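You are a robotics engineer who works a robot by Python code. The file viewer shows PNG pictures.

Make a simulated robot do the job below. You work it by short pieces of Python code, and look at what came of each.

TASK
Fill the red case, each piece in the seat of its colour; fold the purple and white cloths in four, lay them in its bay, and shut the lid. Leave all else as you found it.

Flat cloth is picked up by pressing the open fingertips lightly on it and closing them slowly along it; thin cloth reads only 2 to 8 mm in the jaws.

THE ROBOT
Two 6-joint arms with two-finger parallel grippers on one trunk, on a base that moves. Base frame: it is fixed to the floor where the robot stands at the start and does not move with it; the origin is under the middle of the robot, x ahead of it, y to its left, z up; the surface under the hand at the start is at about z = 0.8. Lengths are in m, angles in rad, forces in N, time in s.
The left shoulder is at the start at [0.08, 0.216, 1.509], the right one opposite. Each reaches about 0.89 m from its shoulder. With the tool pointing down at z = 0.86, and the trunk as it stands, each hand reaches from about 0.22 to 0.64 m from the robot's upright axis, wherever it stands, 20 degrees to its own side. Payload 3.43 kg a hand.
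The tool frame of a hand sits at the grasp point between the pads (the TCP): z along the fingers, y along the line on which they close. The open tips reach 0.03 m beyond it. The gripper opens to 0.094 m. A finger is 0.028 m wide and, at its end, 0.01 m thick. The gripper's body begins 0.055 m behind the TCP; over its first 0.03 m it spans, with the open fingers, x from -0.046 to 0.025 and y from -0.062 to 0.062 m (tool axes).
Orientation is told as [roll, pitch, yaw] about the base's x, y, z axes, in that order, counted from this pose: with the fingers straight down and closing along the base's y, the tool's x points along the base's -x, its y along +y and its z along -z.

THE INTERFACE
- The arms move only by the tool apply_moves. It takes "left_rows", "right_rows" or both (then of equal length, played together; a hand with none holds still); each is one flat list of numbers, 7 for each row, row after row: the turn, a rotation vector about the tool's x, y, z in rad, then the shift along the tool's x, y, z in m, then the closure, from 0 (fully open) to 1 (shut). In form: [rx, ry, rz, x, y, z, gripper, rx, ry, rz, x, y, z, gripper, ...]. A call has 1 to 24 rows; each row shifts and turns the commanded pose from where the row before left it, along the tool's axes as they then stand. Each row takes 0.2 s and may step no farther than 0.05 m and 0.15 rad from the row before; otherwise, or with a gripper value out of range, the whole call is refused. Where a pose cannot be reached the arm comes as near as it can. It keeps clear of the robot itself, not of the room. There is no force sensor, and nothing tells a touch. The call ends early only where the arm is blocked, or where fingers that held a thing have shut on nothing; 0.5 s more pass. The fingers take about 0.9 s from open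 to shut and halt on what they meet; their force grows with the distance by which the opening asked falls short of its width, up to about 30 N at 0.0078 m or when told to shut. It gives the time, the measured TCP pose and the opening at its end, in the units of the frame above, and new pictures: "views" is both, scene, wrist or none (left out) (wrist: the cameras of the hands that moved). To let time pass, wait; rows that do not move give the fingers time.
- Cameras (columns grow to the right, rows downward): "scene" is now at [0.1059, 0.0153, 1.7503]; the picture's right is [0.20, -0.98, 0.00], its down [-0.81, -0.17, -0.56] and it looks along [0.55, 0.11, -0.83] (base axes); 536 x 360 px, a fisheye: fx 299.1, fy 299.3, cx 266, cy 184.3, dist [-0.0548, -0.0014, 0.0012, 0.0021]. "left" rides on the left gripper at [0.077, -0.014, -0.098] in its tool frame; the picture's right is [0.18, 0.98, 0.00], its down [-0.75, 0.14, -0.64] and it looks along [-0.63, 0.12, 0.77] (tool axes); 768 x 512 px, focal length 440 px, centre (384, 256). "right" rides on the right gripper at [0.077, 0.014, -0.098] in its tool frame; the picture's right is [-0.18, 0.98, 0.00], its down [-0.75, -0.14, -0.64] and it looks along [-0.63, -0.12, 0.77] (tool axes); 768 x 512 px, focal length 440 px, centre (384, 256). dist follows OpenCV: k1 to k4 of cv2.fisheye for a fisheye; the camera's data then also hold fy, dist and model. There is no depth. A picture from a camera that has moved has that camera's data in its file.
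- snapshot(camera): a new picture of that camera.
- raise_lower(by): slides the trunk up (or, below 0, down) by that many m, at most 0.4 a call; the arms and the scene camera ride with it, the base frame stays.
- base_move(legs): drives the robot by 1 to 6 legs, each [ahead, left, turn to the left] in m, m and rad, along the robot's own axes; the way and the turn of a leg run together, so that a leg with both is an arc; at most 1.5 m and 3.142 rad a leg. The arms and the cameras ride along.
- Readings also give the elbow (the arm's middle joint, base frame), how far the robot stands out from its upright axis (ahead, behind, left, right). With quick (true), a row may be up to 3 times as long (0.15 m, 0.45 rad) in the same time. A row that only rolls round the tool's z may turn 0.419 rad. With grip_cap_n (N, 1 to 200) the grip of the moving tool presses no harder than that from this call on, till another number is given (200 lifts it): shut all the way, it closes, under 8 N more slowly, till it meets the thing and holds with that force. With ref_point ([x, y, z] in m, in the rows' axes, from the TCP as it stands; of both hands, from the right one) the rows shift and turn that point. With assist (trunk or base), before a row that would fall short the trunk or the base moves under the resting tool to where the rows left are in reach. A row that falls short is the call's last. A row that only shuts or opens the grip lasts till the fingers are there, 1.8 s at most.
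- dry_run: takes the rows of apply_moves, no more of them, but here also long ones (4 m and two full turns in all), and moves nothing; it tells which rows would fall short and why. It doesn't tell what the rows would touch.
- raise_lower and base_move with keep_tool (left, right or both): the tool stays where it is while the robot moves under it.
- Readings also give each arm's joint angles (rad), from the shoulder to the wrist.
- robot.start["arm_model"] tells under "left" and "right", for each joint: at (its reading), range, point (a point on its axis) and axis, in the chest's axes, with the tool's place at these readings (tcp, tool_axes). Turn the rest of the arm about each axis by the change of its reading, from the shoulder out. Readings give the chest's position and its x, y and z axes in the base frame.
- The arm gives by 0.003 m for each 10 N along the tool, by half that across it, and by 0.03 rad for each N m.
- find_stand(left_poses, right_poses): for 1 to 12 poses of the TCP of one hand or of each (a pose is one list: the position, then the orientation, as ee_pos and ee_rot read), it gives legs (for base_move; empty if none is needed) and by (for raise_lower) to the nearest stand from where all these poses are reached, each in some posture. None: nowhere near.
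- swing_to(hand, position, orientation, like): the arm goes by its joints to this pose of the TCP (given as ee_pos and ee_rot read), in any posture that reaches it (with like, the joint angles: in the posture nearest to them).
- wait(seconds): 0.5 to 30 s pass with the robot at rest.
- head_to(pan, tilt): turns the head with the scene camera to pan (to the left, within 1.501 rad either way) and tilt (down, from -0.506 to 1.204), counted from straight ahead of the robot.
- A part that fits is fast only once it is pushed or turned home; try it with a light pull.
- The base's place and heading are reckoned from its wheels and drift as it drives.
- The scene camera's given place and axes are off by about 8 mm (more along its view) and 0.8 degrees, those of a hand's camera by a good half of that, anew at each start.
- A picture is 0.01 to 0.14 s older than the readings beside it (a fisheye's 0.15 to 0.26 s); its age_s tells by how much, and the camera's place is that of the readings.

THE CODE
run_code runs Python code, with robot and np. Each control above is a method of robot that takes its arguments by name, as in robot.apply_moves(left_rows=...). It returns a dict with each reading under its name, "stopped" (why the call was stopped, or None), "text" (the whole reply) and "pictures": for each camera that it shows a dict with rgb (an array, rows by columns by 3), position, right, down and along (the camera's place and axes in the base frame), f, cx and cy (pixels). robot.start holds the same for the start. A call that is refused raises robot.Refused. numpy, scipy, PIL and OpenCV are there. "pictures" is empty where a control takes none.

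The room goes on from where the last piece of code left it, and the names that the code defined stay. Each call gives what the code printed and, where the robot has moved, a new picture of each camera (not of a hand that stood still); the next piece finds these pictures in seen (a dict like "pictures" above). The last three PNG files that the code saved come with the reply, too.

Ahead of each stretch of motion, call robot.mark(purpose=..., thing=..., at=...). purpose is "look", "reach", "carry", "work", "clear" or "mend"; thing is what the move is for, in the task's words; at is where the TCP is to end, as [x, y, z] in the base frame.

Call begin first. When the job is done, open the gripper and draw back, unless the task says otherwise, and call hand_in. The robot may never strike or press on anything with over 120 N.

Request:
begin()

```text
The code runs in /workdir/runs/start0.
clock: 0.0
left_ee_pos: [0.469, 0.2757, 1.0458]
left_ee_rot: [0.0, 0.0, 0.0]
left_width: 0.094
left_joint angles: [0.154, 0.143, 0.0, 1.848, 0.0, -1.991, -0.154]
left_elbow: [0.167, 0.229, 1.155]
right_ee_pos: [0.5976, -0.195, 1.0895]
right_ee_rot: [-0.002, 0.0, -0.002]
right_width: 0.094
right_joint angles: [-0.04, 0.51, 0.0, 1.443, -0.002, -1.953, 0.042]
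right_elbow: [0.289, -0.207, 1.21]
trunk travel left (down, up): [-0.84, 0.0]
robot x, y, heading: [-0.0041, 0.0015, -0.001]
stands out: [0.64, 0.33, 0.34, 0.3]
chest position: [0.0004, 0.0, 1.5084]
chest axes: [[1.0, 0.0, -0.0002], [0.0, 1.0, 0.0], [0.0002, 0.0, 1.0]]
head pan, tilt: [0.201, 0.976]
at 0 s; pictures: scene, right, left
```

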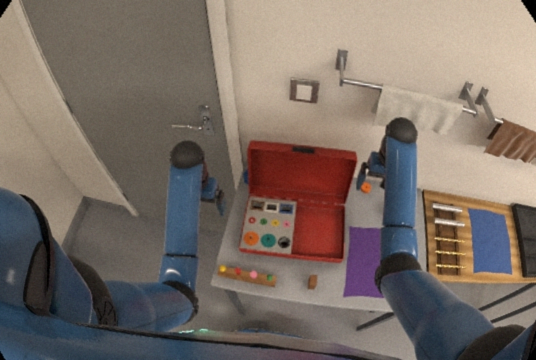

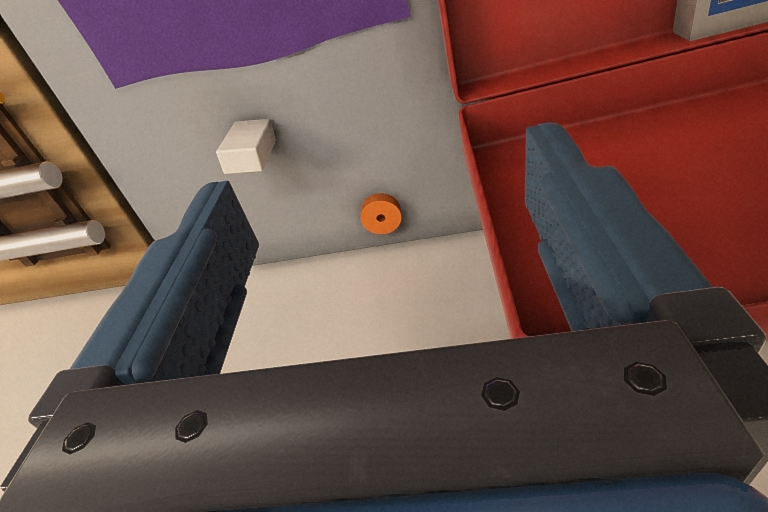

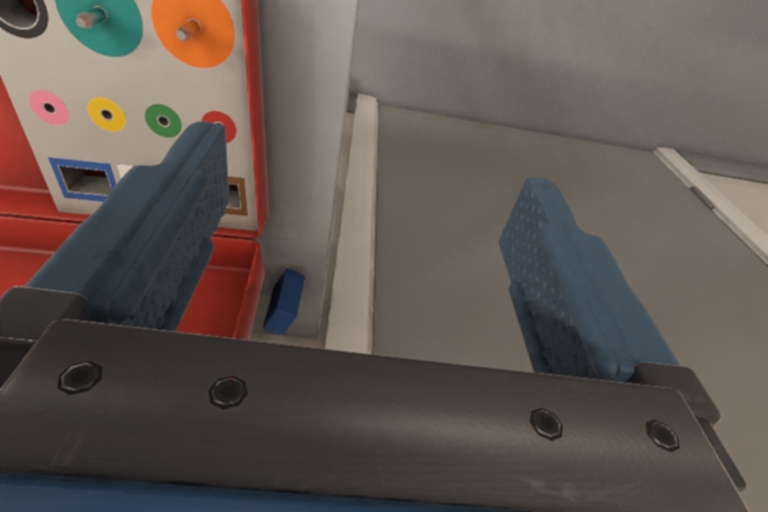

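```python
import numpy as np, cv2, json
from PIL import Image
S=robot.start
print(S.keys())
for k,v in S.items():
    if k not in('pictures','text'): print(k,v)
for c,p in S['pictures'].items():
    print(c,{k:(v if k!='rgb' else v.shape) for k,v in p.items()})
im=S['pictures']['scene']['rgb']
Image.fromarray(im[100:330,190:536]).resize((346*4,230*4),Image.LANCZOS).save('s0.png')
import os; print(os.getcwd(), os.listdir('.'))
```

```text
dict_keys(['stopped', 'text', 'clock', 'left_ee_pos', 'left_ee_rot', 'left_width', 'left_joint angles', 'left_elbow', 'right_ee_pos', 'right_ee_rot', 'right_width', 'right_joint angles', 'right_elbow', 'trunk travel left (down, up)', 'robot x, y, heading', 'stands out', 'chest position', 'chest axes', 'head pan, tilt', 'pictures', 'arm_model'])
stopped None
clock 0.0
left_ee_pos [0.469, 0.2757, 1.0458]
left_ee_rot [0.0, 0.0, 0.0]
left_width 0.094
left_joint angles [0.154, 0.143, 0.0, 1.848, 0.0, -1.991, -0.154]
left_elbow [0.167, 0.229, 1.155]
right_ee_pos [0.5976, -0.195, 1.0895]
right_ee_rot [-0.002, 0.0, -0.002]
right_width 0.094
right_joint angles [-0.04, 0.51, 0.0, 1.443, -0.002, -1.953, 0.042]
right_elbow [0.289, -0.207, 1.21]
trunk travel left (down, up) [-0.84, 0.0]
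robot x, y, heading [-0.0041, 0.0015, -0.001]
stands out [0.64, 0.33, 0.34, 0.3]
chest position [0.0004, 0.0, 1.5084]
chest axes [[1.0, 0.0, -0.0002], [0.0, 1.0, 0.0], [0.0002, 0.0, 1.0]]
head pan, tilt [0.201, 0.976]
arm_model {'left': {'at': [0.15324, 0.14294, 0.0, 1.84865, -0.00017, -1.99107, -0.15394], 'range': [[-1.8675, 1.8675], [-1.15192, 2.16421], [0.0, 0.0], [0.03491, 2.56563], [-2.86234, 2.86234], [-2.00713, 2.00713], [-3.00197, 3.00197]], 'point': [[0.0796, 0.2156, 0.1021], [0.0796, 0.2156, 0.0002], [0.095, 0.218, -0.1074], [0.1669, 0.2291, -0.3532], [0.2735, 0.2455, -0.3455], [0.4683, 0.2756, -0.2572], [0.4684, 0.2756, -0.3272]], 'axis': [[-0.0002, 0.0, 1.0], [0.1526, -0.9883, 0.0], [0.0, 0.0, 0.0], [0.1526, -0.9883, 0.0], [-0.902, -0.1393, -0.4087], [0.1526, -0.9883, -0.0001], [-0.0007, -0.0002, 1.0]], 'slides': [False, False, False, False, False, False, False], 'tcp': [0.4685, 0.2757, -0.4622], 'tool_axes': [[-1.0, 0.0008, -0.0007], [0.0008, 1.0, 0.0002], [0.0007, 0.0002, -1.0]]}, 'right': {'at': [-0.04014, 0.51016, 0.0, 1.44374, -0.00105, -1.95337, 0.04154], 'range': [[-1.8675, 1.8675], [-1.15192, 2.16421], [0.0, 0.0], [0.03491, 2.56563], [-2.86234, 2.86234], [-2.00713, 2.00713], [-3.00197, 3.00197]], 'point': [[0.0796, -0.2157, 0.1021], [0.0796, -0.2157, 0.0002], [0.1327, -0.2135, -0.0946], [0.2888, -0.2072, -0.2979], [0.3968, -0.2029, -0.2942], [0.5969, -0.1949, -0.2135], [0.597, -0.1949, -0.2835]], 'axis': [[0.0002, 0.0, -1.0], [0.0402, -0.9992, 0.0], [0.0, 0.0, 0.0], [0.0402, -0.9992, 0.0], [0.9267, 0.0373, 0.3741], [0.0398, -0.9992, 0.0009], [0.0008, -0.0009, -1.0]], 'slides': [False, False, False, False, False, False, False], 'tcp': [0.5971, -0.195, -0.4185], 'tool_axes': [[-1.0, 0.0017, -0.0008], [0.0017, 1.0, -0.0009], [0.0008, -0.0009, -1.0]]}}
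scene {'position': array([0.1059, 0.0153, 1.7503]), 'right': array([ 0.1994, -0.9799,  0.    ]), 'down': array([-0.812 , -0.1652, -0.5597]), 'along': array([ 0.5485,  0.1116, -0.8287]), 'f': 299.1, 'cx': 266.0, 'cy': 184.3, 'fy': 299.3, 'dist': array([-0.0548, -0.0014,  0.0012,  0.0021]), 'model': 'fisheye', 'age_s': 0.236, 'rgb': (360, 536, 3)}
right {'position': array([ 0.5203, -0.181 ,  1.1875]), 'right': array([ 1.851e-01,  9.827e-01, -3.000e-04]), 'down': array([ 0.7531, -0.1417,  0.6425]), 'along': array([ 0.6313, -0.1192, -0.7663]), 'f': 439.7, 'cx': 384.0, 'cy': 256.0, 'age_s': 0.094, 'rgb': (512, 768, 3)}
left {'position': array([0.3913, 0.2622, 1.1438]), 'right': array([-0.1836,  0.983 ,  0.001 ]), 'down': array([0.7533, 0.1401, 0.6426]), 'along': array([ 0.6316,  0.1188, -0.7661]), 'f': 439.7, 'cx': 384.0, 'cy': 256.0, 'age_s': 0.098, 'rgb': (512, 768, 3)}
/workdir/runs/start0 ['now.json', '.link', 's0.png', '.new', '.mark', '.shown', 'printed.txt', 'pics']
at 0 s; pictures: s0.png
```

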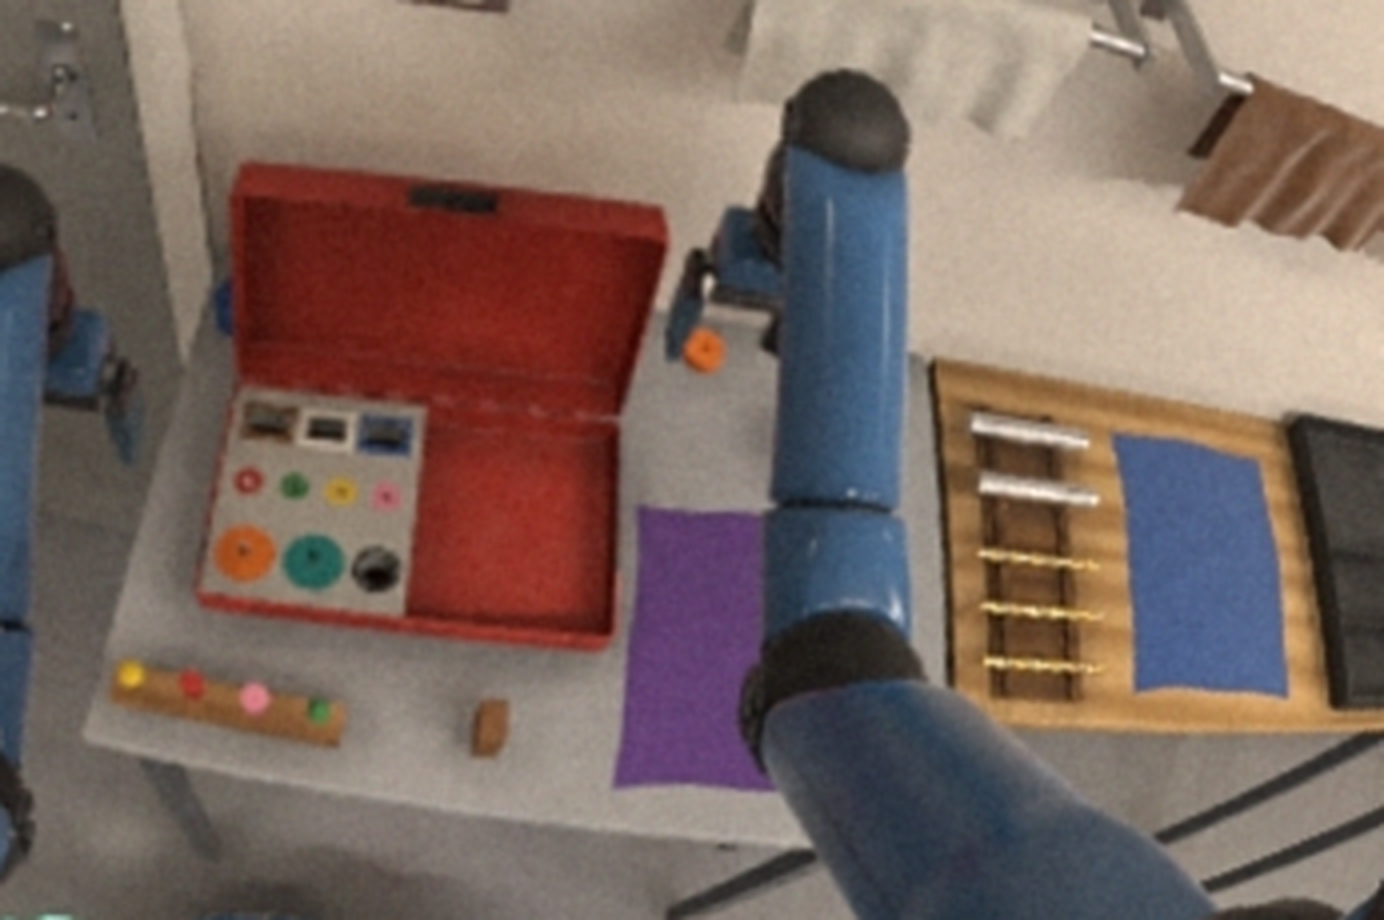

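```python
PICS=[]
def keep(r,tag=''):
    for c,p in r['pictures'].items():
        PICS.append((c,tag,p))
    return r
keep(S,'start')
def up(p,box,s,name):
    x0,y0,x1,y1=box
    Image.fromarray(p['rgb'][y0:y1,x0:x1]).resize((int((x1-x0)*s),int((y1-y0)*s)),Image.LANCZOS).save(name)
robot.mark(purpose='look',thing='pieces and cloths',at=[0.5976,-0.195,1.0895])
r=keep(robot.head_to(pan=-0.65,tilt=0.8),'h1')
print(r['text'])
up(r['pictures']['scene'],(0,0,536,360),2.6,'s1.png')
```

```text
clock: 1.6
left_ee_pos: [0.469, 0.2756, 1.0458]
left_ee_rot: [0.0, 0.0, 0.0]
left_width: 0.094
left_joint angles: [0.154, 0.143, 0.0, 1.848, 0.0, -1.991, -0.154]
left_elbow: [0.167, 0.229, 1.155]
right_ee_pos: [0.5976, -0.195, 1.0895]
right_ee_rot: [-0.002, 0.0, -0.002]
right_width: 0.094
right_joint angles: [-0.04, 0.51, 0.0, 1.443, -0.002, -1.953, 0.042]
right_elbow: [0.289, -0.207, 1.21]
trunk travel left (down, up): [-0.84, 0.0]
robot x, y, heading: [-0.0041, 0.0015, -0.001]
stands out: [0.64, 0.33, 0.34, 0.3]
chest position: [0.0004, 0.0, 1.5084]
chest axes: [[1.0, 0.0, -0.0002], [0.0, 1.0, 0.0], [0.0002, 0.0, 1.0]]
head pan, tilt: [-0.648, 0.799]
at 2 s; pictures: scene, s1.png
```

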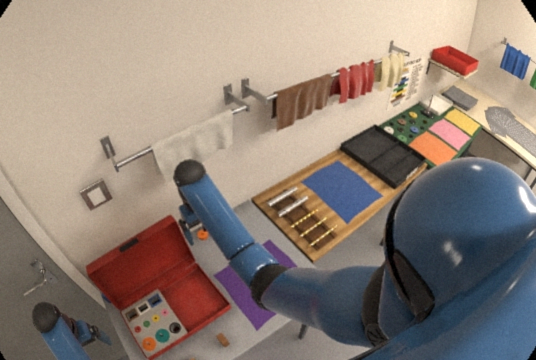

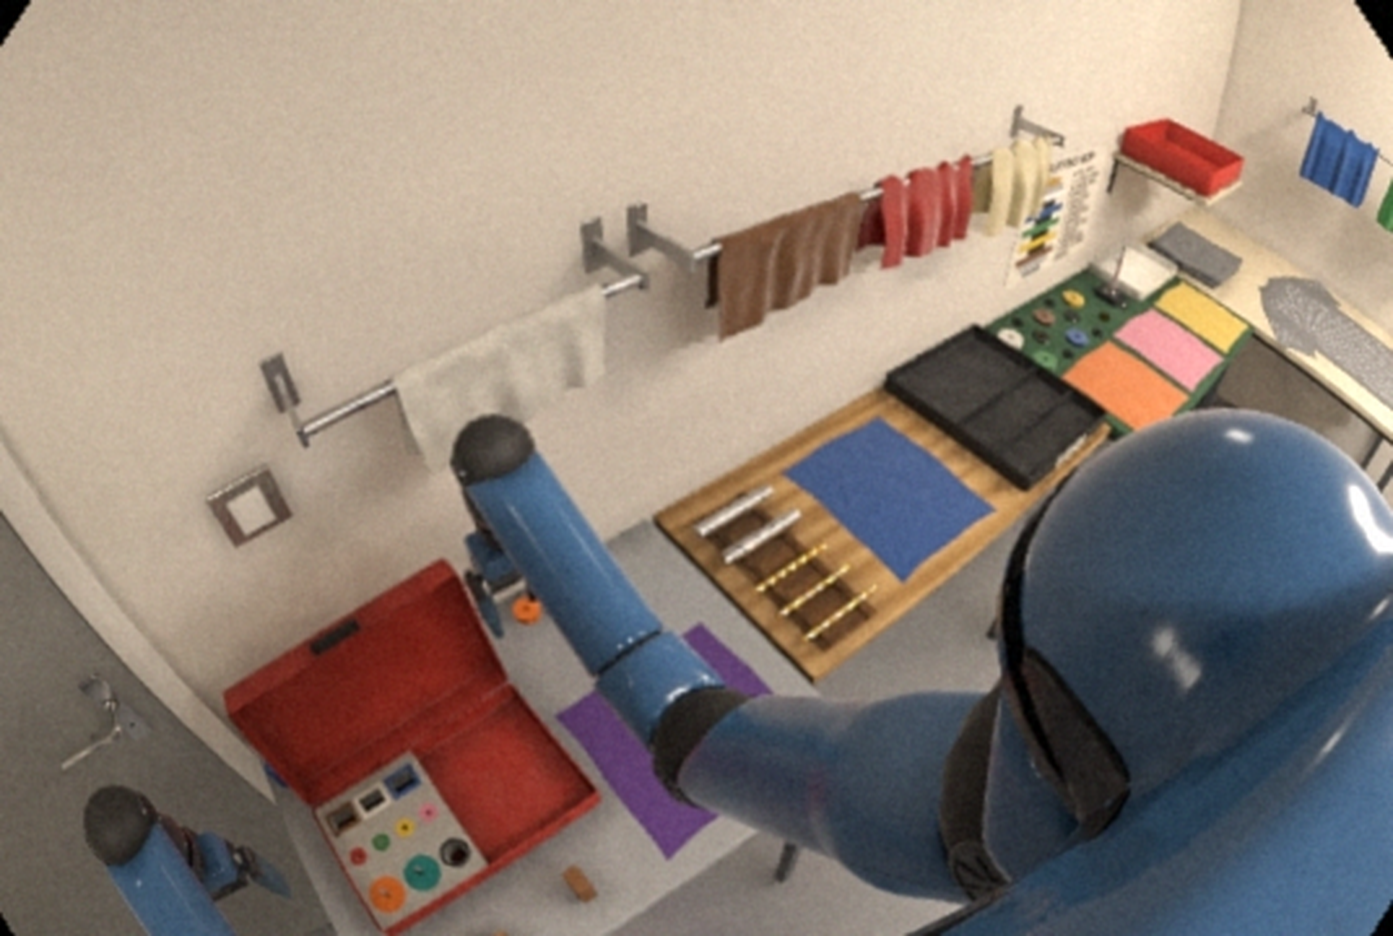

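```python
from scipy.spatial.transform import Rotation as Rot
from scipy.optimize import least_squares
np.set_printoptions(precision=4,suppress=True,linewidth=160)
def camR(p): return np.array([p['right'],p['down'],p['along']]).T
def ray(p,uv):
    u,v=uv
    if p.get('model')=='fisheye':
        K=np.array([[p['f'],0,p['cx']],[0,p['fy'],p['cy']],[0,0,1.]])
        x,y=cv2.fisheye.undistortPoints(np.array([[[u,v]]],float),K,np.array(p['dist'],float))[0,0]
    else:
        x,y=(u-p['cx'])/p['f'],(v-p['cy'])/p['f']
    d=camR(p)@np.array([x,y,1.]); return np.array(p['position'],float),d/np.linalg.norm(d)
def proj(p,X):
    X=np.atleast_2d(np.array(X,float)); c=(X-np.array(p['position']))@camR(p)
    if p.get('model')=='fisheye':
        r=np.hypot(c[:,0],c[:,1]); th=np.arctan2(r,c[:,2]); k=p['dist']
        td=th*(1+k[0]*th**2+k[1]*th**4+k[2]*th**6+k[3]*th**8)
        s=td/np.maximum(r,1e-9)
        return np.c_[p['f']*s*c[:,0]+p['cx'],p['fy']*s*c[:,1]+p['cy']]
    return np.c_[p['f']*c[:,0]/c[:,2]+p['cx'],p['f']*c[:,1]/c[:,2]+p['cy']]
def onz(p,uv,z):
    o,d=ray(p,uv); return o+d*(z-o[2])/d[2]
def tri(obs):
    A=np.zeros((3,3));b=np.zeros(3);rs=[]
    for p,uv in obs:
        o,d=ray(p,uv);M=np.eye(3)-np.outer(d,d);A+=M;b+=M@o;rs.append((o,M))
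    X=np.linalg.solve(A,b)
    return X,np.array([np.linalg.norm(M@(X-o)) for o,M in rs])
s0=S['pictures']['scene'];r0=S['pictures']['right'];l0=S['pictures']['left'];s1=r['pictures']['scene']
def sc(u,v): return (190+(u+.5)/4-.5,100+(v+.5)/4-.5)
print('orange top',tri([(s0,sc(705,349)),(r0,(381,217))]))
print('purple corner',tri([(s0,sc(641,507)),(r0,(410,18))]))
print('pink seat',tri([(s0,sc(387,496)),(l0,(49,107))]))
print('yellow seat',tri([(s0,sc(341,491)),(l0,(107,114))]))
print('green seat',tri([(s0,sc(294,486)),(l0,(163,120))]))
print('blue seat corner',tri([(s0,sc(411,417)),(l0,(65,199))]),tri([(s0,sc(411,417)),(r0,(708,16))]))
def topview(p,z,xr,yr,res=0.001,name=None):
    xs=np.arange(xr[1],xr[0],-res);ys=np.arange(yr[1],yr[0],-res)
    XX,YY=np.meshgrid(xs,ys,indexing='ij')
    P=np.c_[XX.ravel(),YY.ravel(),np.full(XX.size,z)]
    uv=proj(p,P).reshape(XX.shape+(2,)).astype(np.float32)
    front=((P-p['position'])@np.array(p['along'])>0).reshape(XX.shape)
    uv[~front]=-10
    im=cv2.remap(p['rgb'],uv[...,0],uv[...,1],cv2.INTER_CUBIC)
    return im
def grid(im,xr,yr,res,step=0.05):
    im=im.copy()
    for x in np.arange(np.ceil(xr[0]/step)*step,xr[1],step):
        v=int(round((xr[1]-x)/res)); cv2.line(im,(0,v),(12,v),(255,255,0),1); cv2.putText(im,'%.2f'%x,(14,v+4),0,0.4,(255,255,0),1)
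        for y in np.arange(np.ceil(yr[0]/step)*step,yr[1],step):
            u=int(round((yr[1]-y)/res)); cv2.drawMarker(im,(u,v),(0,255,255),cv2.MARKER_CROSS,5,1)
    for y in np.arange(np.ceil(yr[0]/step)*step,yr[1],step):
        u=int(round((yr[1]-y)/res)); cv2.putText(im,'%.2f'%y,(u-16,12),0,0.4,(255,255,0),1)
    return im
def tv(p,z,xr,yr,res,name,step=0.05):
    Image.fromarray(grid(topview(p,z,xr,yr,res),xr,yr,res,step)).save(name)
tv(s0,0.8,(0.15,0.95),(-0.7,0.5),0.001,'t0.png')
up(l0,(0,0,384,360),3,'l0.png')
```

```text
orange top (array([ 0.7104, -0.2172,  0.9175]), array([0.0047, 0.0047]))
purple corner (array([ 0.5895, -0.1785,  0.8511]), array([0.0027, 0.0027]))
pink seat (array([0.5674, 0.0381, 0.8206]), array([0.0059, 0.0059]))
yellow seat (array([0.5662, 0.0783, 0.8178]), array([0.0056, 0.0056]))
green seat (array([0.5635, 0.1195, 0.8169]), array([0.0054, 0.0054]))
blue seat corner (array([0.6506, 0.0291, 0.8213]), array([0.0051, 0.0051])) (array([0.6327, 0.0278, 0.8515]), array([0.0054, 0.0054]))
at 2 s; pictures: t0.png, l0.png
```

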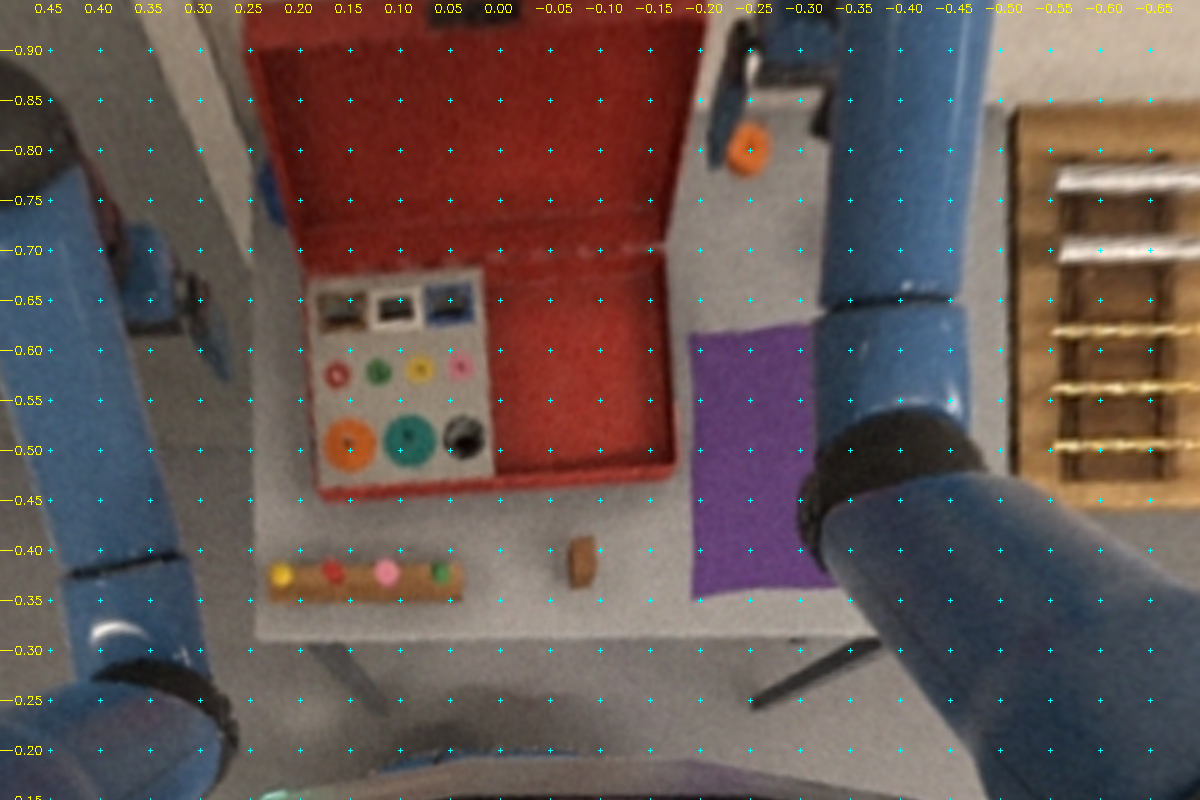

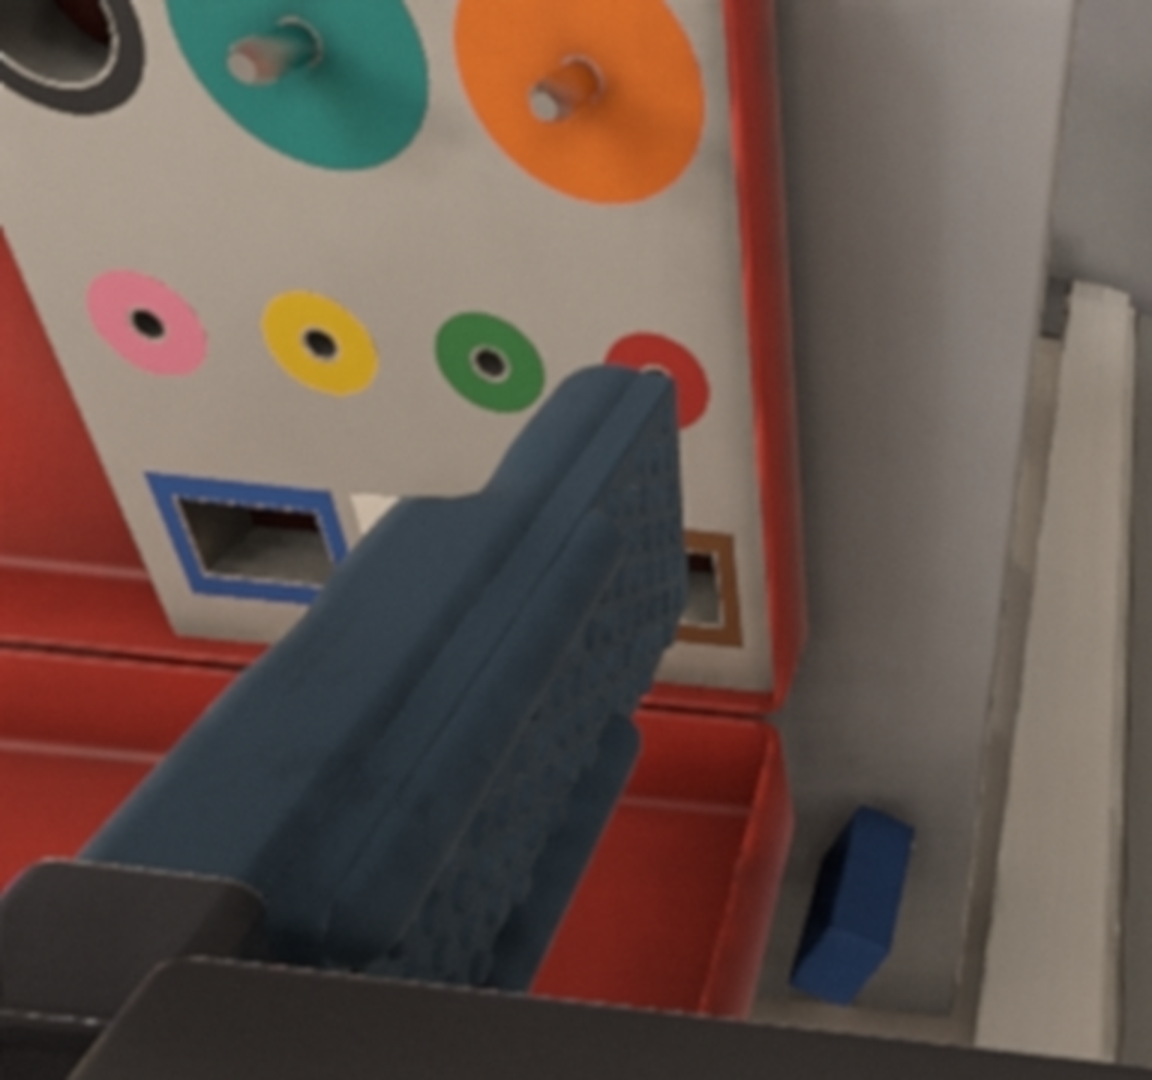

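```python
robot.mark(purpose='look',thing='table and red case',at=[0.5976,-0.195,1.0895])
r=keep(robot.head_to(pan=-0.05,tilt=1.1),'h2')
s2=r['pictures']['scene'];print({k:v for k,v in s2.items() if k!='rgb'})
up(s2,(100,40,460,340),3.6,'s1.png')
tv(s2,0.8,(0.15,0.95),(-0.7,0.5),0.001,'t0.png')
```

```text
{'position': array([ 0.0982, -0.0034,  1.7414]), 'right': array([-0.0497, -0.9988,  0.    ]), 'down': array([-0.8897,  0.0442, -0.4545]), 'along': array([ 0.4539, -0.0226, -0.8908]), 'f': 299.1, 'cx': 266.0, 'cy': 184.3, 'fy': 299.3, 'dist': array([-0.0548, -0.0014,  0.0012,  0.0021]), 'model': 'fisheye', 'age_s': 0.224}
at 3 s; pictures: scene, s1.png, t0.png
```

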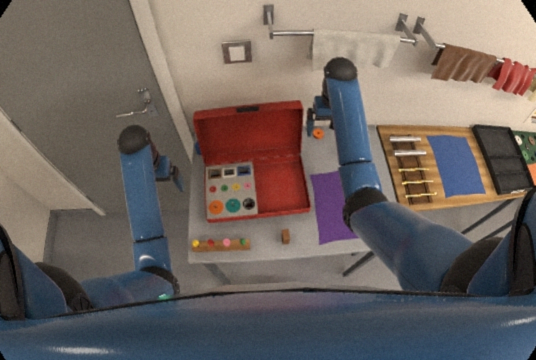

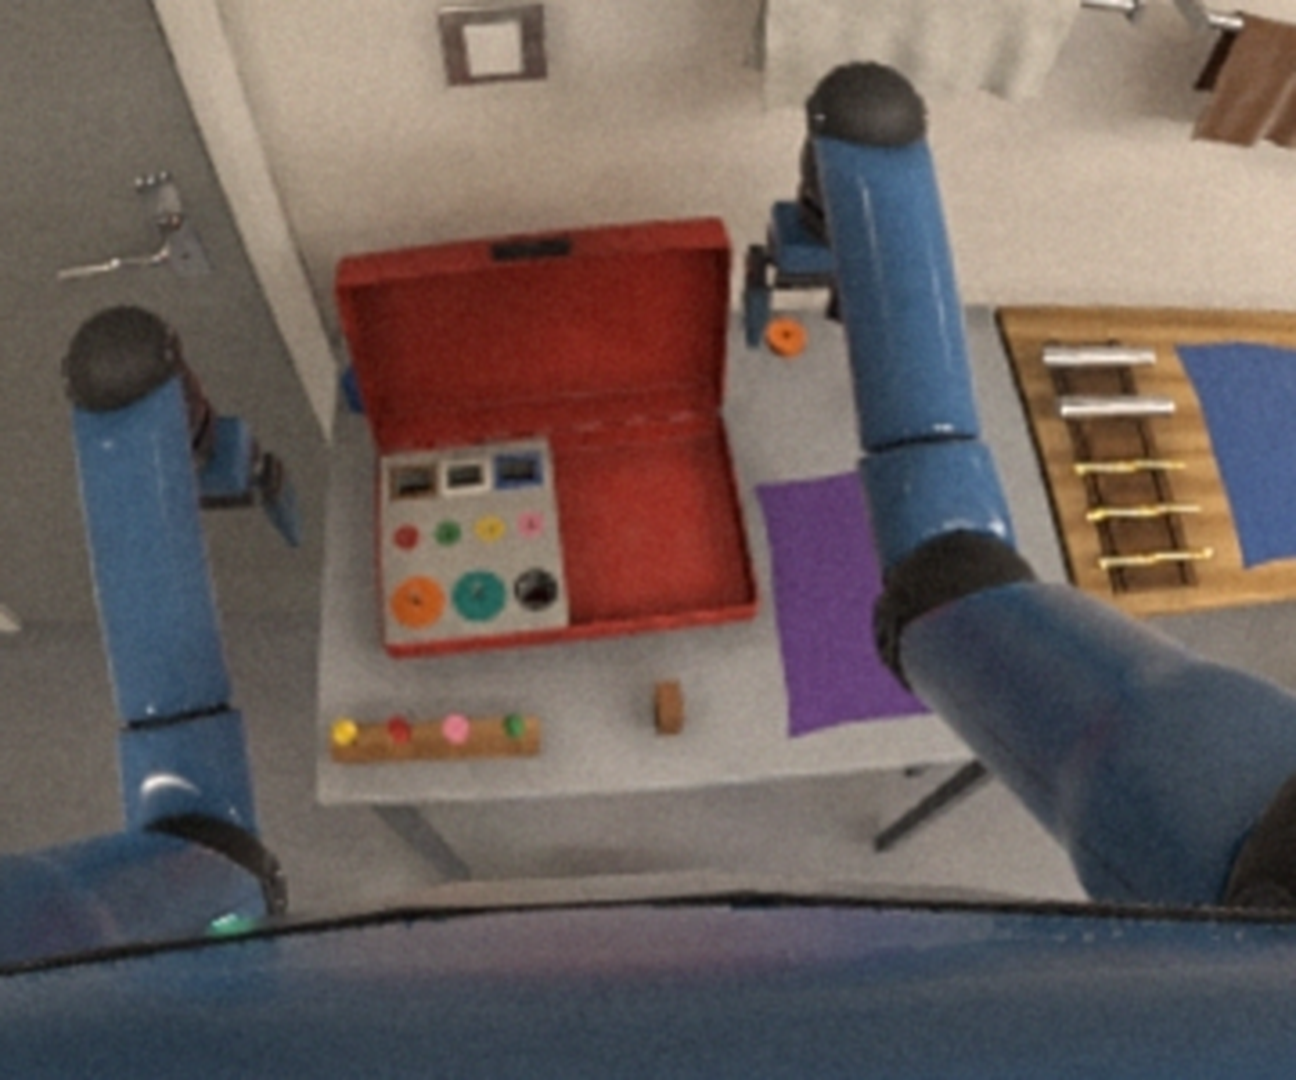

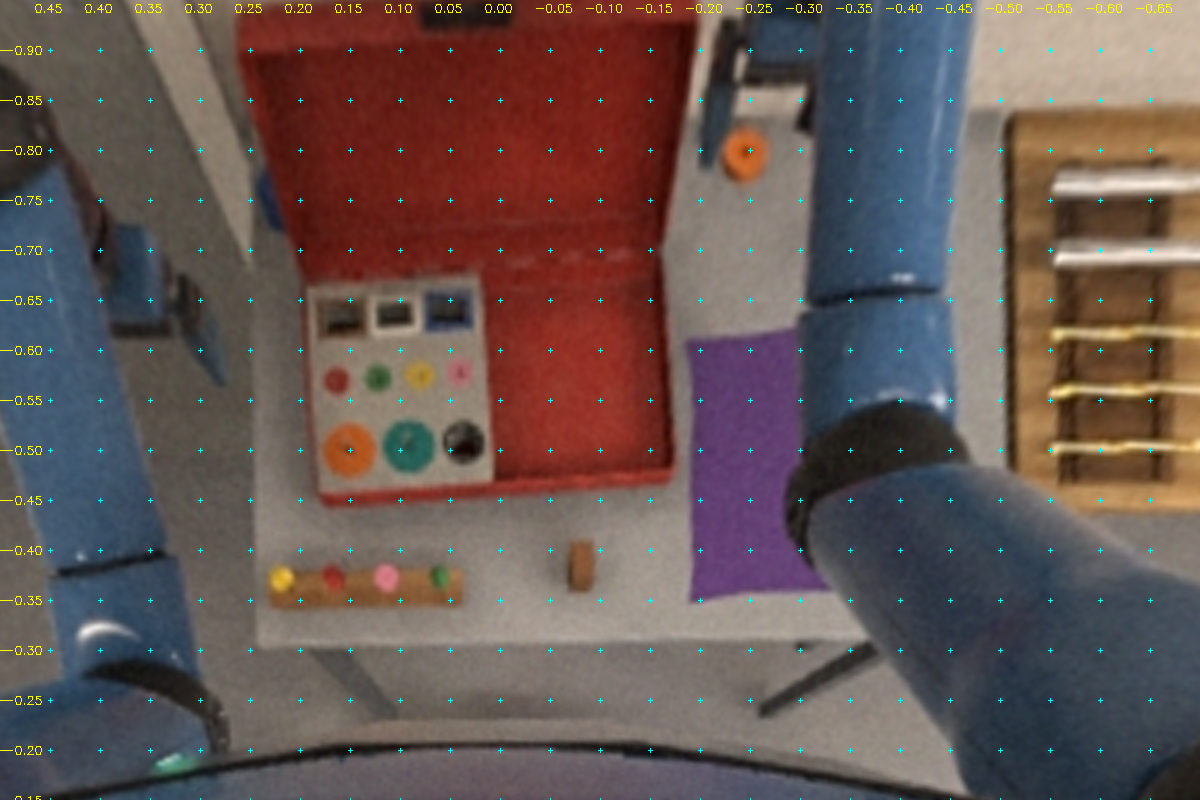

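```python
print('left foot',onz(s0,sc(210,855),0),'right foot',onz(s0,sc(672,908),0), onz(s0,sc(725,848),0))
for z in(0.1,0.2,0.3,0.4):print('blue thing',z,onz(s0,(265,328),z))
AM=S['arm_model']
R0=np.diag([-1.,1,-1])
def rpy2R(e): return Rot.from_euler('xyz',e).as_matrix()@R0
def R2rpy(R): return Rot.from_matrix(R@R0).as_euler('xyz')
def fk(h,q,allp=False):
    m=AM[h];R=np.eye(3);t=np.zeros(3);pts=[]
    for i in range(7):
        a=np.array(m['axis'][i]);p=np.array(m['point'][i]);pts.append(R@p+t)
        if np.linalg.norm(a)<.5: continue
        Ri=Rot.from_rotvec(a/np.linalg.norm(a)*(q[i]-m['at'][i])).as_matrix()
        t=R@(p-Ri@p)+t;R=R@Ri
    P=R@np.array(m['tcp'])+t;RR=R@np.array(m['tool_axes']).T
    return (P,RR,pts) if allp else (P,RR)
def ik(h,p,R,base=(0,0,0),cz=1.5084,q0=None):
    Rb=Rot.from_euler('z',base[2]).as_matrix()
    pl=Rb.T@(np.array(p)-np.array([base[0],base[1],cz]));Rl=Rb.T@R
    m=AM[h];idx=[0,1,3,4,5,6]
    lo=np.array([m['range'][i][0] for i in idx]);hi=np.array([m['range'][i][1] for i in idx])
    q0=np.array(m['at'] if q0 is None else q0)
    def f(x):
        q=np.zeros(7);q[idx]=x;P,RR=fk(h,q)
        return np.r_[P-pl,0.3*Rot.from_matrix(RR@Rl.T).as_rotvec()]
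    s=least_squares(f,np.clip(q0[idx],lo+1e-3,hi-1e-3),bounds=(lo,hi))
    q=np.zeros(7);q[idx]=s.x
    return q,np.linalg.norm(s.fun)
for h in('left','right'):
    print(fk(h,S[h+'_joint angles'])[0])
Rd=rpy2R([0,0,0])
for bx in (0,0.08):
  for cz in(1.5,1.4,1.35,1.3,1.25):
    out=[]
    for h,p in [('left',(0.37,0.2,0.87)),('left',(0.37,0.2,0.97)),('left',(0.38,-0.08,0.85)),('left',(0.62,0.04,0.87)),('left',(0.62,0.04,0.97)),('left',(0.77,0.21,0.85)),('right',(0.78,-0.24,0.83)),('right',(0.72,-0.33,0.85)),('right',(0.62,0.1,0.87)),('right',(0.36,-0.2,0.83))]:
        out.append(ik(h,p,Rd,(bx,0,0),cz)[1])
    print(bx,cz,np.round(out,3))
print(robot.find_stand(right_poses=[[0.78,-0.24,0.83,0,0,0]])['text'])
print(robot.find_stand(left_poses=[[0.77,0.21,0.85,0,0,0]])['text'])
```

```text
left foot [0.3501 0.2066 0.    ] right foot [ 0.3761 -0.4837  0.    ] [ 0.479  -0.5577  0.    ]
blue thing 0.1 [0.2795 0.0562 0.1   ]
blue thing 0.2 [0.269  0.0537 0.2   ]
blue thing 0.3 [0.2585 0.0512 0.3   ]
blue thing 0.4 [0.248  0.0487 0.4   ]
[ 0.4684  0.276  -0.4624]
[ 0.597  -0.1953 -0.4188]
0 1.5 [0.    0.    0.    0.023 0.    0.121 0.139 0.092 0.064 0.   ]
0 1.4 [0.    0.027 0.    0.    0.    0.076 0.092 0.045 0.018 0.   ]
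0 1.35 [0.    0.061 0.    0.    0.    0.057 0.072 0.026 0.    0.   ]
0 1.3 [0.027 0.095 0.    0.    0.015 0.041 0.055 0.009 0.    0.   ]
0 1.25 [0.061 0.129 0.035 0.    0.044 0.028 0.041 0.    0.    0.033]
0.08 1.5 [0.    0.    0.    0.    0.    0.063 0.082 0.036 0.016 0.   ]
0.08 1.4 [0.    0.017 0.    0.    0.    0.015 0.031 0.    0.    0.   ]
0.08 1.35 [0.    0.05  0.    0.    0.025 0.    0.011 0.    0.    0.   ]
0.08 1.3 [0.017 0.087 0.009 0.    0.059 0.    0.    0.    0.    0.   ]
0.08 1.25 [0.05  0.13  0.044 0.025 0.091 0.    0.    0.    0.    0.022]
legs: [[0.15, -0.075, 0.0], [0.0, 0.0, 0.524]]
by: -0.2
legs: [[0.15, -0.075, 0.0], [0.0, 0.0, -0.262]]
by: -0.2
at 3 s; pictures: scene
```

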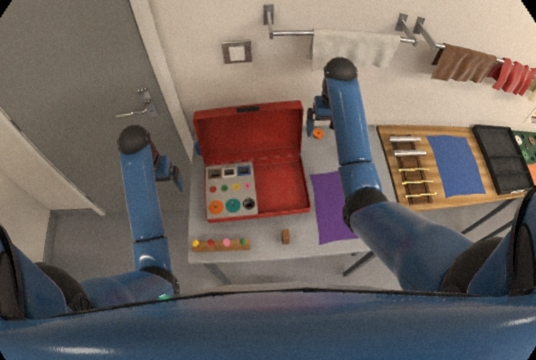

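```python
def onplane(p,uv,n,d):
    o,v=ray(p,uv);n=np.array(n,float);return o+v*(d-n@o)/(n@v)
def s1c(u,v): return ((u+.5)/2.6-.5,(v+.5)/2.6-.5)
for xw in(0.84,0.86):
    print('plate L',onplane(s1,s1c(278,380),[1,0,0],xw),'plate R',onplane(s1,s1c(593,245),[1,0,0],xw))
for xr in(0.74,0.76,0.78):
    print(xr,'rail L',onplane(s1,s1c(305,432),[1,0,0],xr),'R',onplane(s1,s1c(640,281),[1,0,0],xr),'cloth TL',onplane(s1,s1c(395,383),[1,0,0],xr),'TR',onplane(s1,s1c(603,290),[1,0,0],xr),'BL',onplane(s1,s1c(432,470),[1,0,0],xr),'BR',onplane(s1,s1c(603,383),[1,0,0],xr))
print('hinge L',tri([(s0,sc(238,385)),(l0,(258,237))]))
print('hinge R',tri([(s0,sc(620,418)),(r0,(461,104))]))
for z in(0.8,0.78,0.82):print('table back',onz(r0,(400,243),z),onz(s0,sc(720,318),z),onz(l0,(316,338),z))
for y in(-0.15,-0.16):print('lid top R',onplane(s0,sc(664,245),[0,1,0],y),onplane(s0,sc(664,210),[0,1,0],y),onplane(r0,(520,337),[0,1,0],y))
for y in(0.18,0.19,0.2):print('lid top L',onplane(s0,sc(232,195),[0,1,0],y),onplane(s0,sc(242,163),[0,1,0],y))
up(s2,(240,0,440,100),6,'s1.png')
```

```text
plate L [ 0.84   -0.0531  1.3122] plate R [ 0.84   -0.4609  1.3144]
plate L [ 0.86   -0.0531  1.2999] plate R [ 0.86   -0.4719  1.3022]
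0.74 rail L [ 0.74   -0.0587  1.3042] R [ 0.74   -0.4625  1.3083] cloth TL [ 0.74   -0.1638  1.3103] TR [ 0.74   -0.4137  1.3152] BL [ 0.74   -0.1742  1.1806] BR [ 0.74   -0.4032  1.1883]
0.76 rail L [ 0.76   -0.0588  1.2898] R [ 0.76   -0.4753  1.2941] cloth TL [ 0.76   -0.1673  1.2961] TR [ 0.76   -0.425   1.3012] BL [ 0.76   -0.178   1.1624] BR [ 0.76   -0.4142  1.1703]
0.78 rail L [ 0.78   -0.059   1.2754] R [ 0.78   -0.4881  1.2798] cloth TL [ 0.78   -0.1707  1.2819] TR [ 0.78   -0.4363  1.2871] BL [ 0.78   -0.1818  1.1441] BR [ 0.78   -0.4251  1.1522]
hinge L (array([0.6627, 0.192 , 0.8135]), array([0.0003, 0.0003]))
hinge R (array([ 0.6424, -0.1489,  0.8952]), array([0.0032, 0.0032]))
table back [ 0.8241 -0.2201  0.8   ] [ 0.844  -0.2654  0.8   ] [0.817  0.2584 0.8   ]
table back [ 0.8398 -0.2221  0.78  ] [ 0.8595 -0.2713  0.78  ] [0.8418 0.2582 0.78  ]
table back [ 0.8085 -0.2181  0.82  ] [ 0.8285 -0.2595  0.82  ] [0.7923 0.2586 0.82  ]
lid top R [ 0.727  -0.15    1.0314] [ 0.766  -0.15    1.0297] [ 0.682  -0.15    1.0609]
lid top R [ 0.7645 -0.16    0.9879] [ 0.8059 -0.16    0.9861] [ 0.6298 -0.16    1.1017]
lid top L [0.6495 0.18   1.0981] [0.6807 0.18   1.099 ]
lid top L [0.6825 0.19   1.0585] [0.7156 0.19   1.0594]
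lid top L [0.7155 0.2    1.019 ] [0.7505 0.2    1.0199]
at 3 s; pictures: s1.png
```

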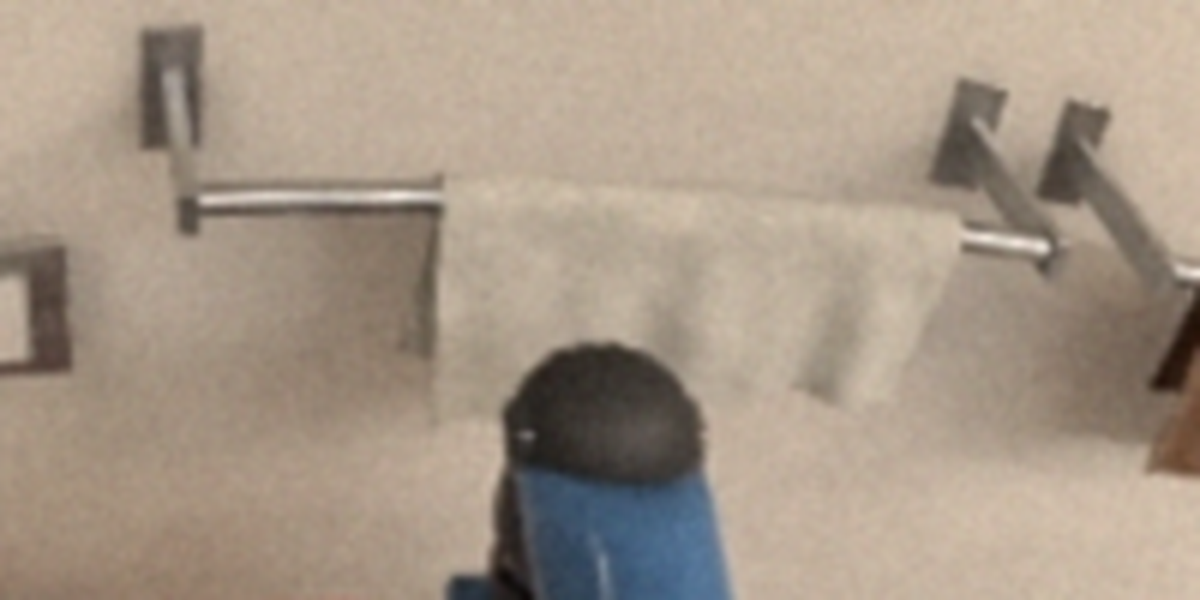

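```python
robot.mark(purpose='reach',thing='pieces for the red case',at=[0.469,0.2757,1.0458])
r=keep(robot.base_move(legs=[[0.08,-0.12,0.0]],keep_tool='both'),'b1')
print(r['text'])
s3=r['pictures']['scene']
l1=keep(robot.snapshot(camera='left'),'b1')['pictures']['left']
r1=keep(robot.snapshot(camera='right'),'b1')['pictures']['right']
up(s3,(100,40,460,340),3.6,'s1.png')
```

```text
clock: 5.3
left_ee_pos: [0.4694, 0.2745, 1.0458]
left_ee_rot: [0.0, 0.0, -0.003]
left_width: 0.094
left_joint angles: [0.33, 0.079, 0.0, 1.93, 0.0, -2.007, -0.33]
left_elbow: [0.182, 0.176, 1.15]
right_ee_pos: [0.5974, -0.1962, 1.089]
right_ee_rot: [-0.002, 0.0, -0.003]
right_width: 0.094
right_joint angles: [-0.168, 0.419, 0.0, 1.59, -0.002, -2.009, 0.168]
right_elbow: [0.298, -0.246, 1.193]
trunk travel left (down, up): [-0.84, 0.0]
robot x, y, heading: [0.0403, -0.061, 0.0]
stands out: [0.6, 0.37, 0.4, 0.35]
chest position: [0.0398, -0.0591, 1.5084]
chest axes: [[1.0, -0.0026, 0.0001], [0.0026, 1.0, -0.0006], [-0.0001, 0.0006, 1.0]]
head pan, tilt: [-0.049, 1.1]
cut short: leg 1
at 5 s; pictures: scene, s1.png
```

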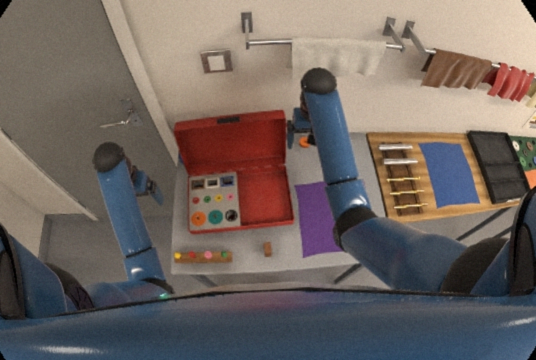

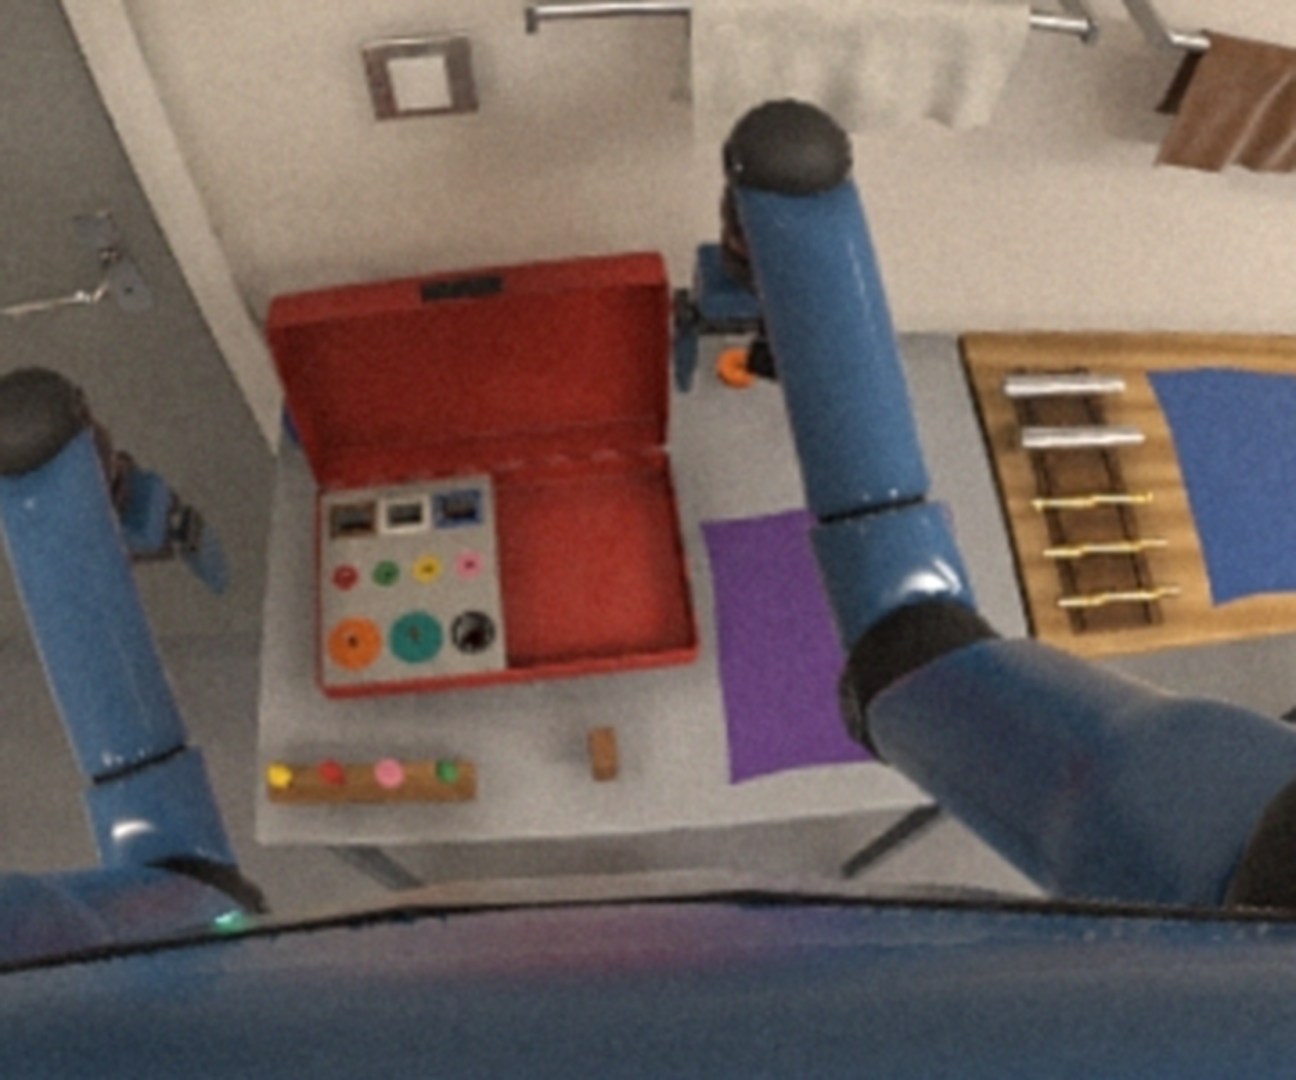

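```python
from scipy.spatial.transform import Slerp
LAST=r
def mpose(h,rr=None):
    rr=rr or LAST
    return np.array(rr[h+'_ee_pos'],float),rpy2R(rr[h+'_ee_rot'])
CMD={h:mpose(h) for h in('left','right')}
GR={'left':0.,'right':0.}
def w2g(w): return float(np.clip(1-w/0.094,0,1))
LOG=[]   # (hand, tag, pic, tcp pos, tcp R, width)
def logpics(rr,tag):
    for c,p in rr['pictures'].items():
        if c in('left','right'):
            P,R=mpose(c,rr if c+'_ee_pos' in rr else LAST)
            LOG.append(dict(h=c,tag=tag,p=p,P=P,R=R,w=(rr if c+'_width' in rr else LAST)[c+'_width']))
        else: PICS.append((c,tag,p))
def asR(o): 
    o=np.array(o,float); return o if o.shape==(3,3) else rpy2R(o)
def plan(h,wps,v=0.04,wr=0.12,n=None,ease=True,blend=0.03):
    """wps: list of (pos, ori or None, grip or None); smooth path, returns list of (P,R,g)"""
    P,R=CMD[h];g=GR[h];K=[(P,R,g)]
    for w in wps:
        p=np.array(w[0],float) if w[0] is not None else K[-1][0]
        o=asR(w[1]) if len(w)>1 and w[1] is not None else K[-1][1]
        gg=w[2] if len(w)>2 and w[2] is not None else K[-1][2]
        K.append((p,o,gg))
    L=[max(np.linalg.norm(b[0]-a[0])/v,Rot.from_matrix(a[1].T@b[1]).magnitude()/wr,1e-3) for a,b in zip(K[:-1],K[1:])]
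    T=np.r_[0,np.cumsum(L)];tot=T[-1]
    N=n or max(1,int(np.ceil(tot+(1.5 if ease and tot>1 else 0))))
    wgt=np.ones(N)
    if ease and N>=3: wgt[0]=0.55;wgt[-1]=0.35;
    if ease and N>=5: wgt[-2]=0.75
    s=np.cumsum(wgt)/wgt.sum()*tot
    sl=Slerp(T,Rot.from_matrix([k[1] for k in K]));PP=np.array([k[0] for k in K]);GG=[k[2] for k in K]
    out=[]
    for i,t in enumerate(s):
        t=min(t,tot);b=min(blend/v,t,tot-t)
        ts=np.linspace(t-b,t+b,9)
        out.append((np.array([np.interp(ts,T,PP[:,j]).mean() for j in range(3)]),sl(t).as_matrix(),float(np.interp(t,T,GG))))
    return out
def torows(h,path):
    P,R=CMD[h];rows=[]
    for p,o,g in path:
        rows+=list(Rot.from_matrix(R.T@o).as_rotvec())+list(R.T@(p-P))+[float(np.clip(g,0,1))]
        P,R=p,o
    return [float(x) for x in rows]
def state(rr,hs=('left','right')):
    for h in hs:
        P,R=mpose(h,rr)
        print(h,'pos',P,'rot',rr[h+'_ee_rot'],'w',rr[h+'_width'],'| meas-cmd mm',np.round((P-CMD[h][0])*1000,1),'rot',np.round(Rot.from_matrix(R@CMD[h][1].T).as_rotvec(),3),'q',rr[h+'_joint angles'])
    print('t',rr['clock'],'chest',rr['chest position'],'stopped',rr['stopped'])
def play(paths,tag='',views='wrist',quiet=False,**kw):
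    global LAST
    N=max(len(p) for p in paths.values())
    paths={h:p+[p[-1]]*(N-len(p)) for h,p in paths.items()}
    for i in range(0,N,24):
        a={h+'_rows':torows(h,p[i:i+24]) for h,p in paths.items()}
        last=i+24>=N
        rr=robot.apply_moves(views=views if last else 'none',**a,**kw);LAST=rr
        for h,p in paths.items():
            e=p[i:i+24][-1];CMD[h]=(e[0],e[1]);GR[h]=e[2]
        odd=[l for l in rr['text'].split('\n') if l.split(':')[0] not in STD]
        if odd: print('NOTE',odd)
        if rr['stopped']: print('STOPPED',rr['stopped']);break
    logpics(rr,tag)
    if not quiet: state(rr,paths.keys())
    return rr
STD=set(l.split(':')[0] for l in S['text'].split('\n'))
def go(h,wps,tag='',views='wrist',v=0.04,wr=0.12,n=None,ease=True,blend=0.03,hold=0,**kw):
    p=plan(h,wps,v,wr,n,ease,blend);p=p+[p[-1]]*hold
    return play({h:p},tag,views,**kw)
def dry(h,wps,**k):
    p=plan(h,wps,**k);print(len(p),robot.dry_run(**{h+'_rows':torows(h,p[:24])})['text'])
for c,p in(('left',l1),('right',r1)):
    P,R=mpose(c);LOG.append(dict(h=c,tag='b1',p=p,P=P,R=R,w=0.094))
    print(c,R.T@(p['position']-P),R.T@camR(p))
robot.mark(purpose='reach',thing='green pin',at=[0.365,0.058,0.88])
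rr=go('left',[([0.43,0.14,1.0],[0,0,0])],'a1')
print(rr['text'])
```

```text
left [ 0.0776 -0.0135 -0.0978] [[ 0.1844 -0.7532 -0.6313]
 [ 0.9829  0.1412  0.1187]
 [-0.0002 -0.6425  0.7663]]
right [ 0.0772  0.0138 -0.098 ] [[-0.1848 -0.7531 -0.6314]
 [ 0.9828 -0.1423 -0.1178]
 [-0.0013 -0.6423  0.7664]]
NOTE ["left joints allow a turn about the tool's z of: [2.967, -2.967]"]
left pos [0.43   0.1393 1.0003] rot [0.002, 0.0, -0.003] w 0.094 | meas-cmd mm [ 0.  -0.7  0.3] rot [ 0.002 -0.    -0.003] q [-0.051, -0.113, 0.0, 1.993, -0.002, -1.88, 0.049]
t 6.9 chest [0.0402, -0.0601, 1.5084] stopped None
clock: 6.9
left_ee_pos: [0.43, 0.1393, 1.0003]
left_ee_rot: [0.002, 0.0, -0.003]
left_width: 0.094
left_joint angles: [-0.051, -0.113, 0.0, 1.993, -0.002, -1.88, 0.049]
left_elbow: [0.116, 0.156, 1.144]
right_ee_pos: [0.5977, -0.197, 1.0888]
right_ee_rot: [0.0, 0.0, -0.005]
right_width: 0.094
right_joint angles: [-0.166, 0.419, 0.0, 1.59, -0.002, -2.009, 0.168]
right_elbow: [0.298, -0.246, 1.193]
left joints allow a turn about the tool's z of: [2.967, -2.967]
trunk travel left (down, up): [-0.84, 0.0]
robot x, y, heading: [0.0403, -0.0611, -0.001]
stands out: [0.6, 0.37, 0.35, 0.35]
chest position: [0.0402, -0.0601, 1.5084]
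chest axes: [[1.0, -0.0026, -0.0002], [0.0026, 1.0, 0.0], [0.0002, 0.0, 1.0]]
head pan, tilt: [-0.049, 1.1]
at 7 s; pictures: scene, left
```

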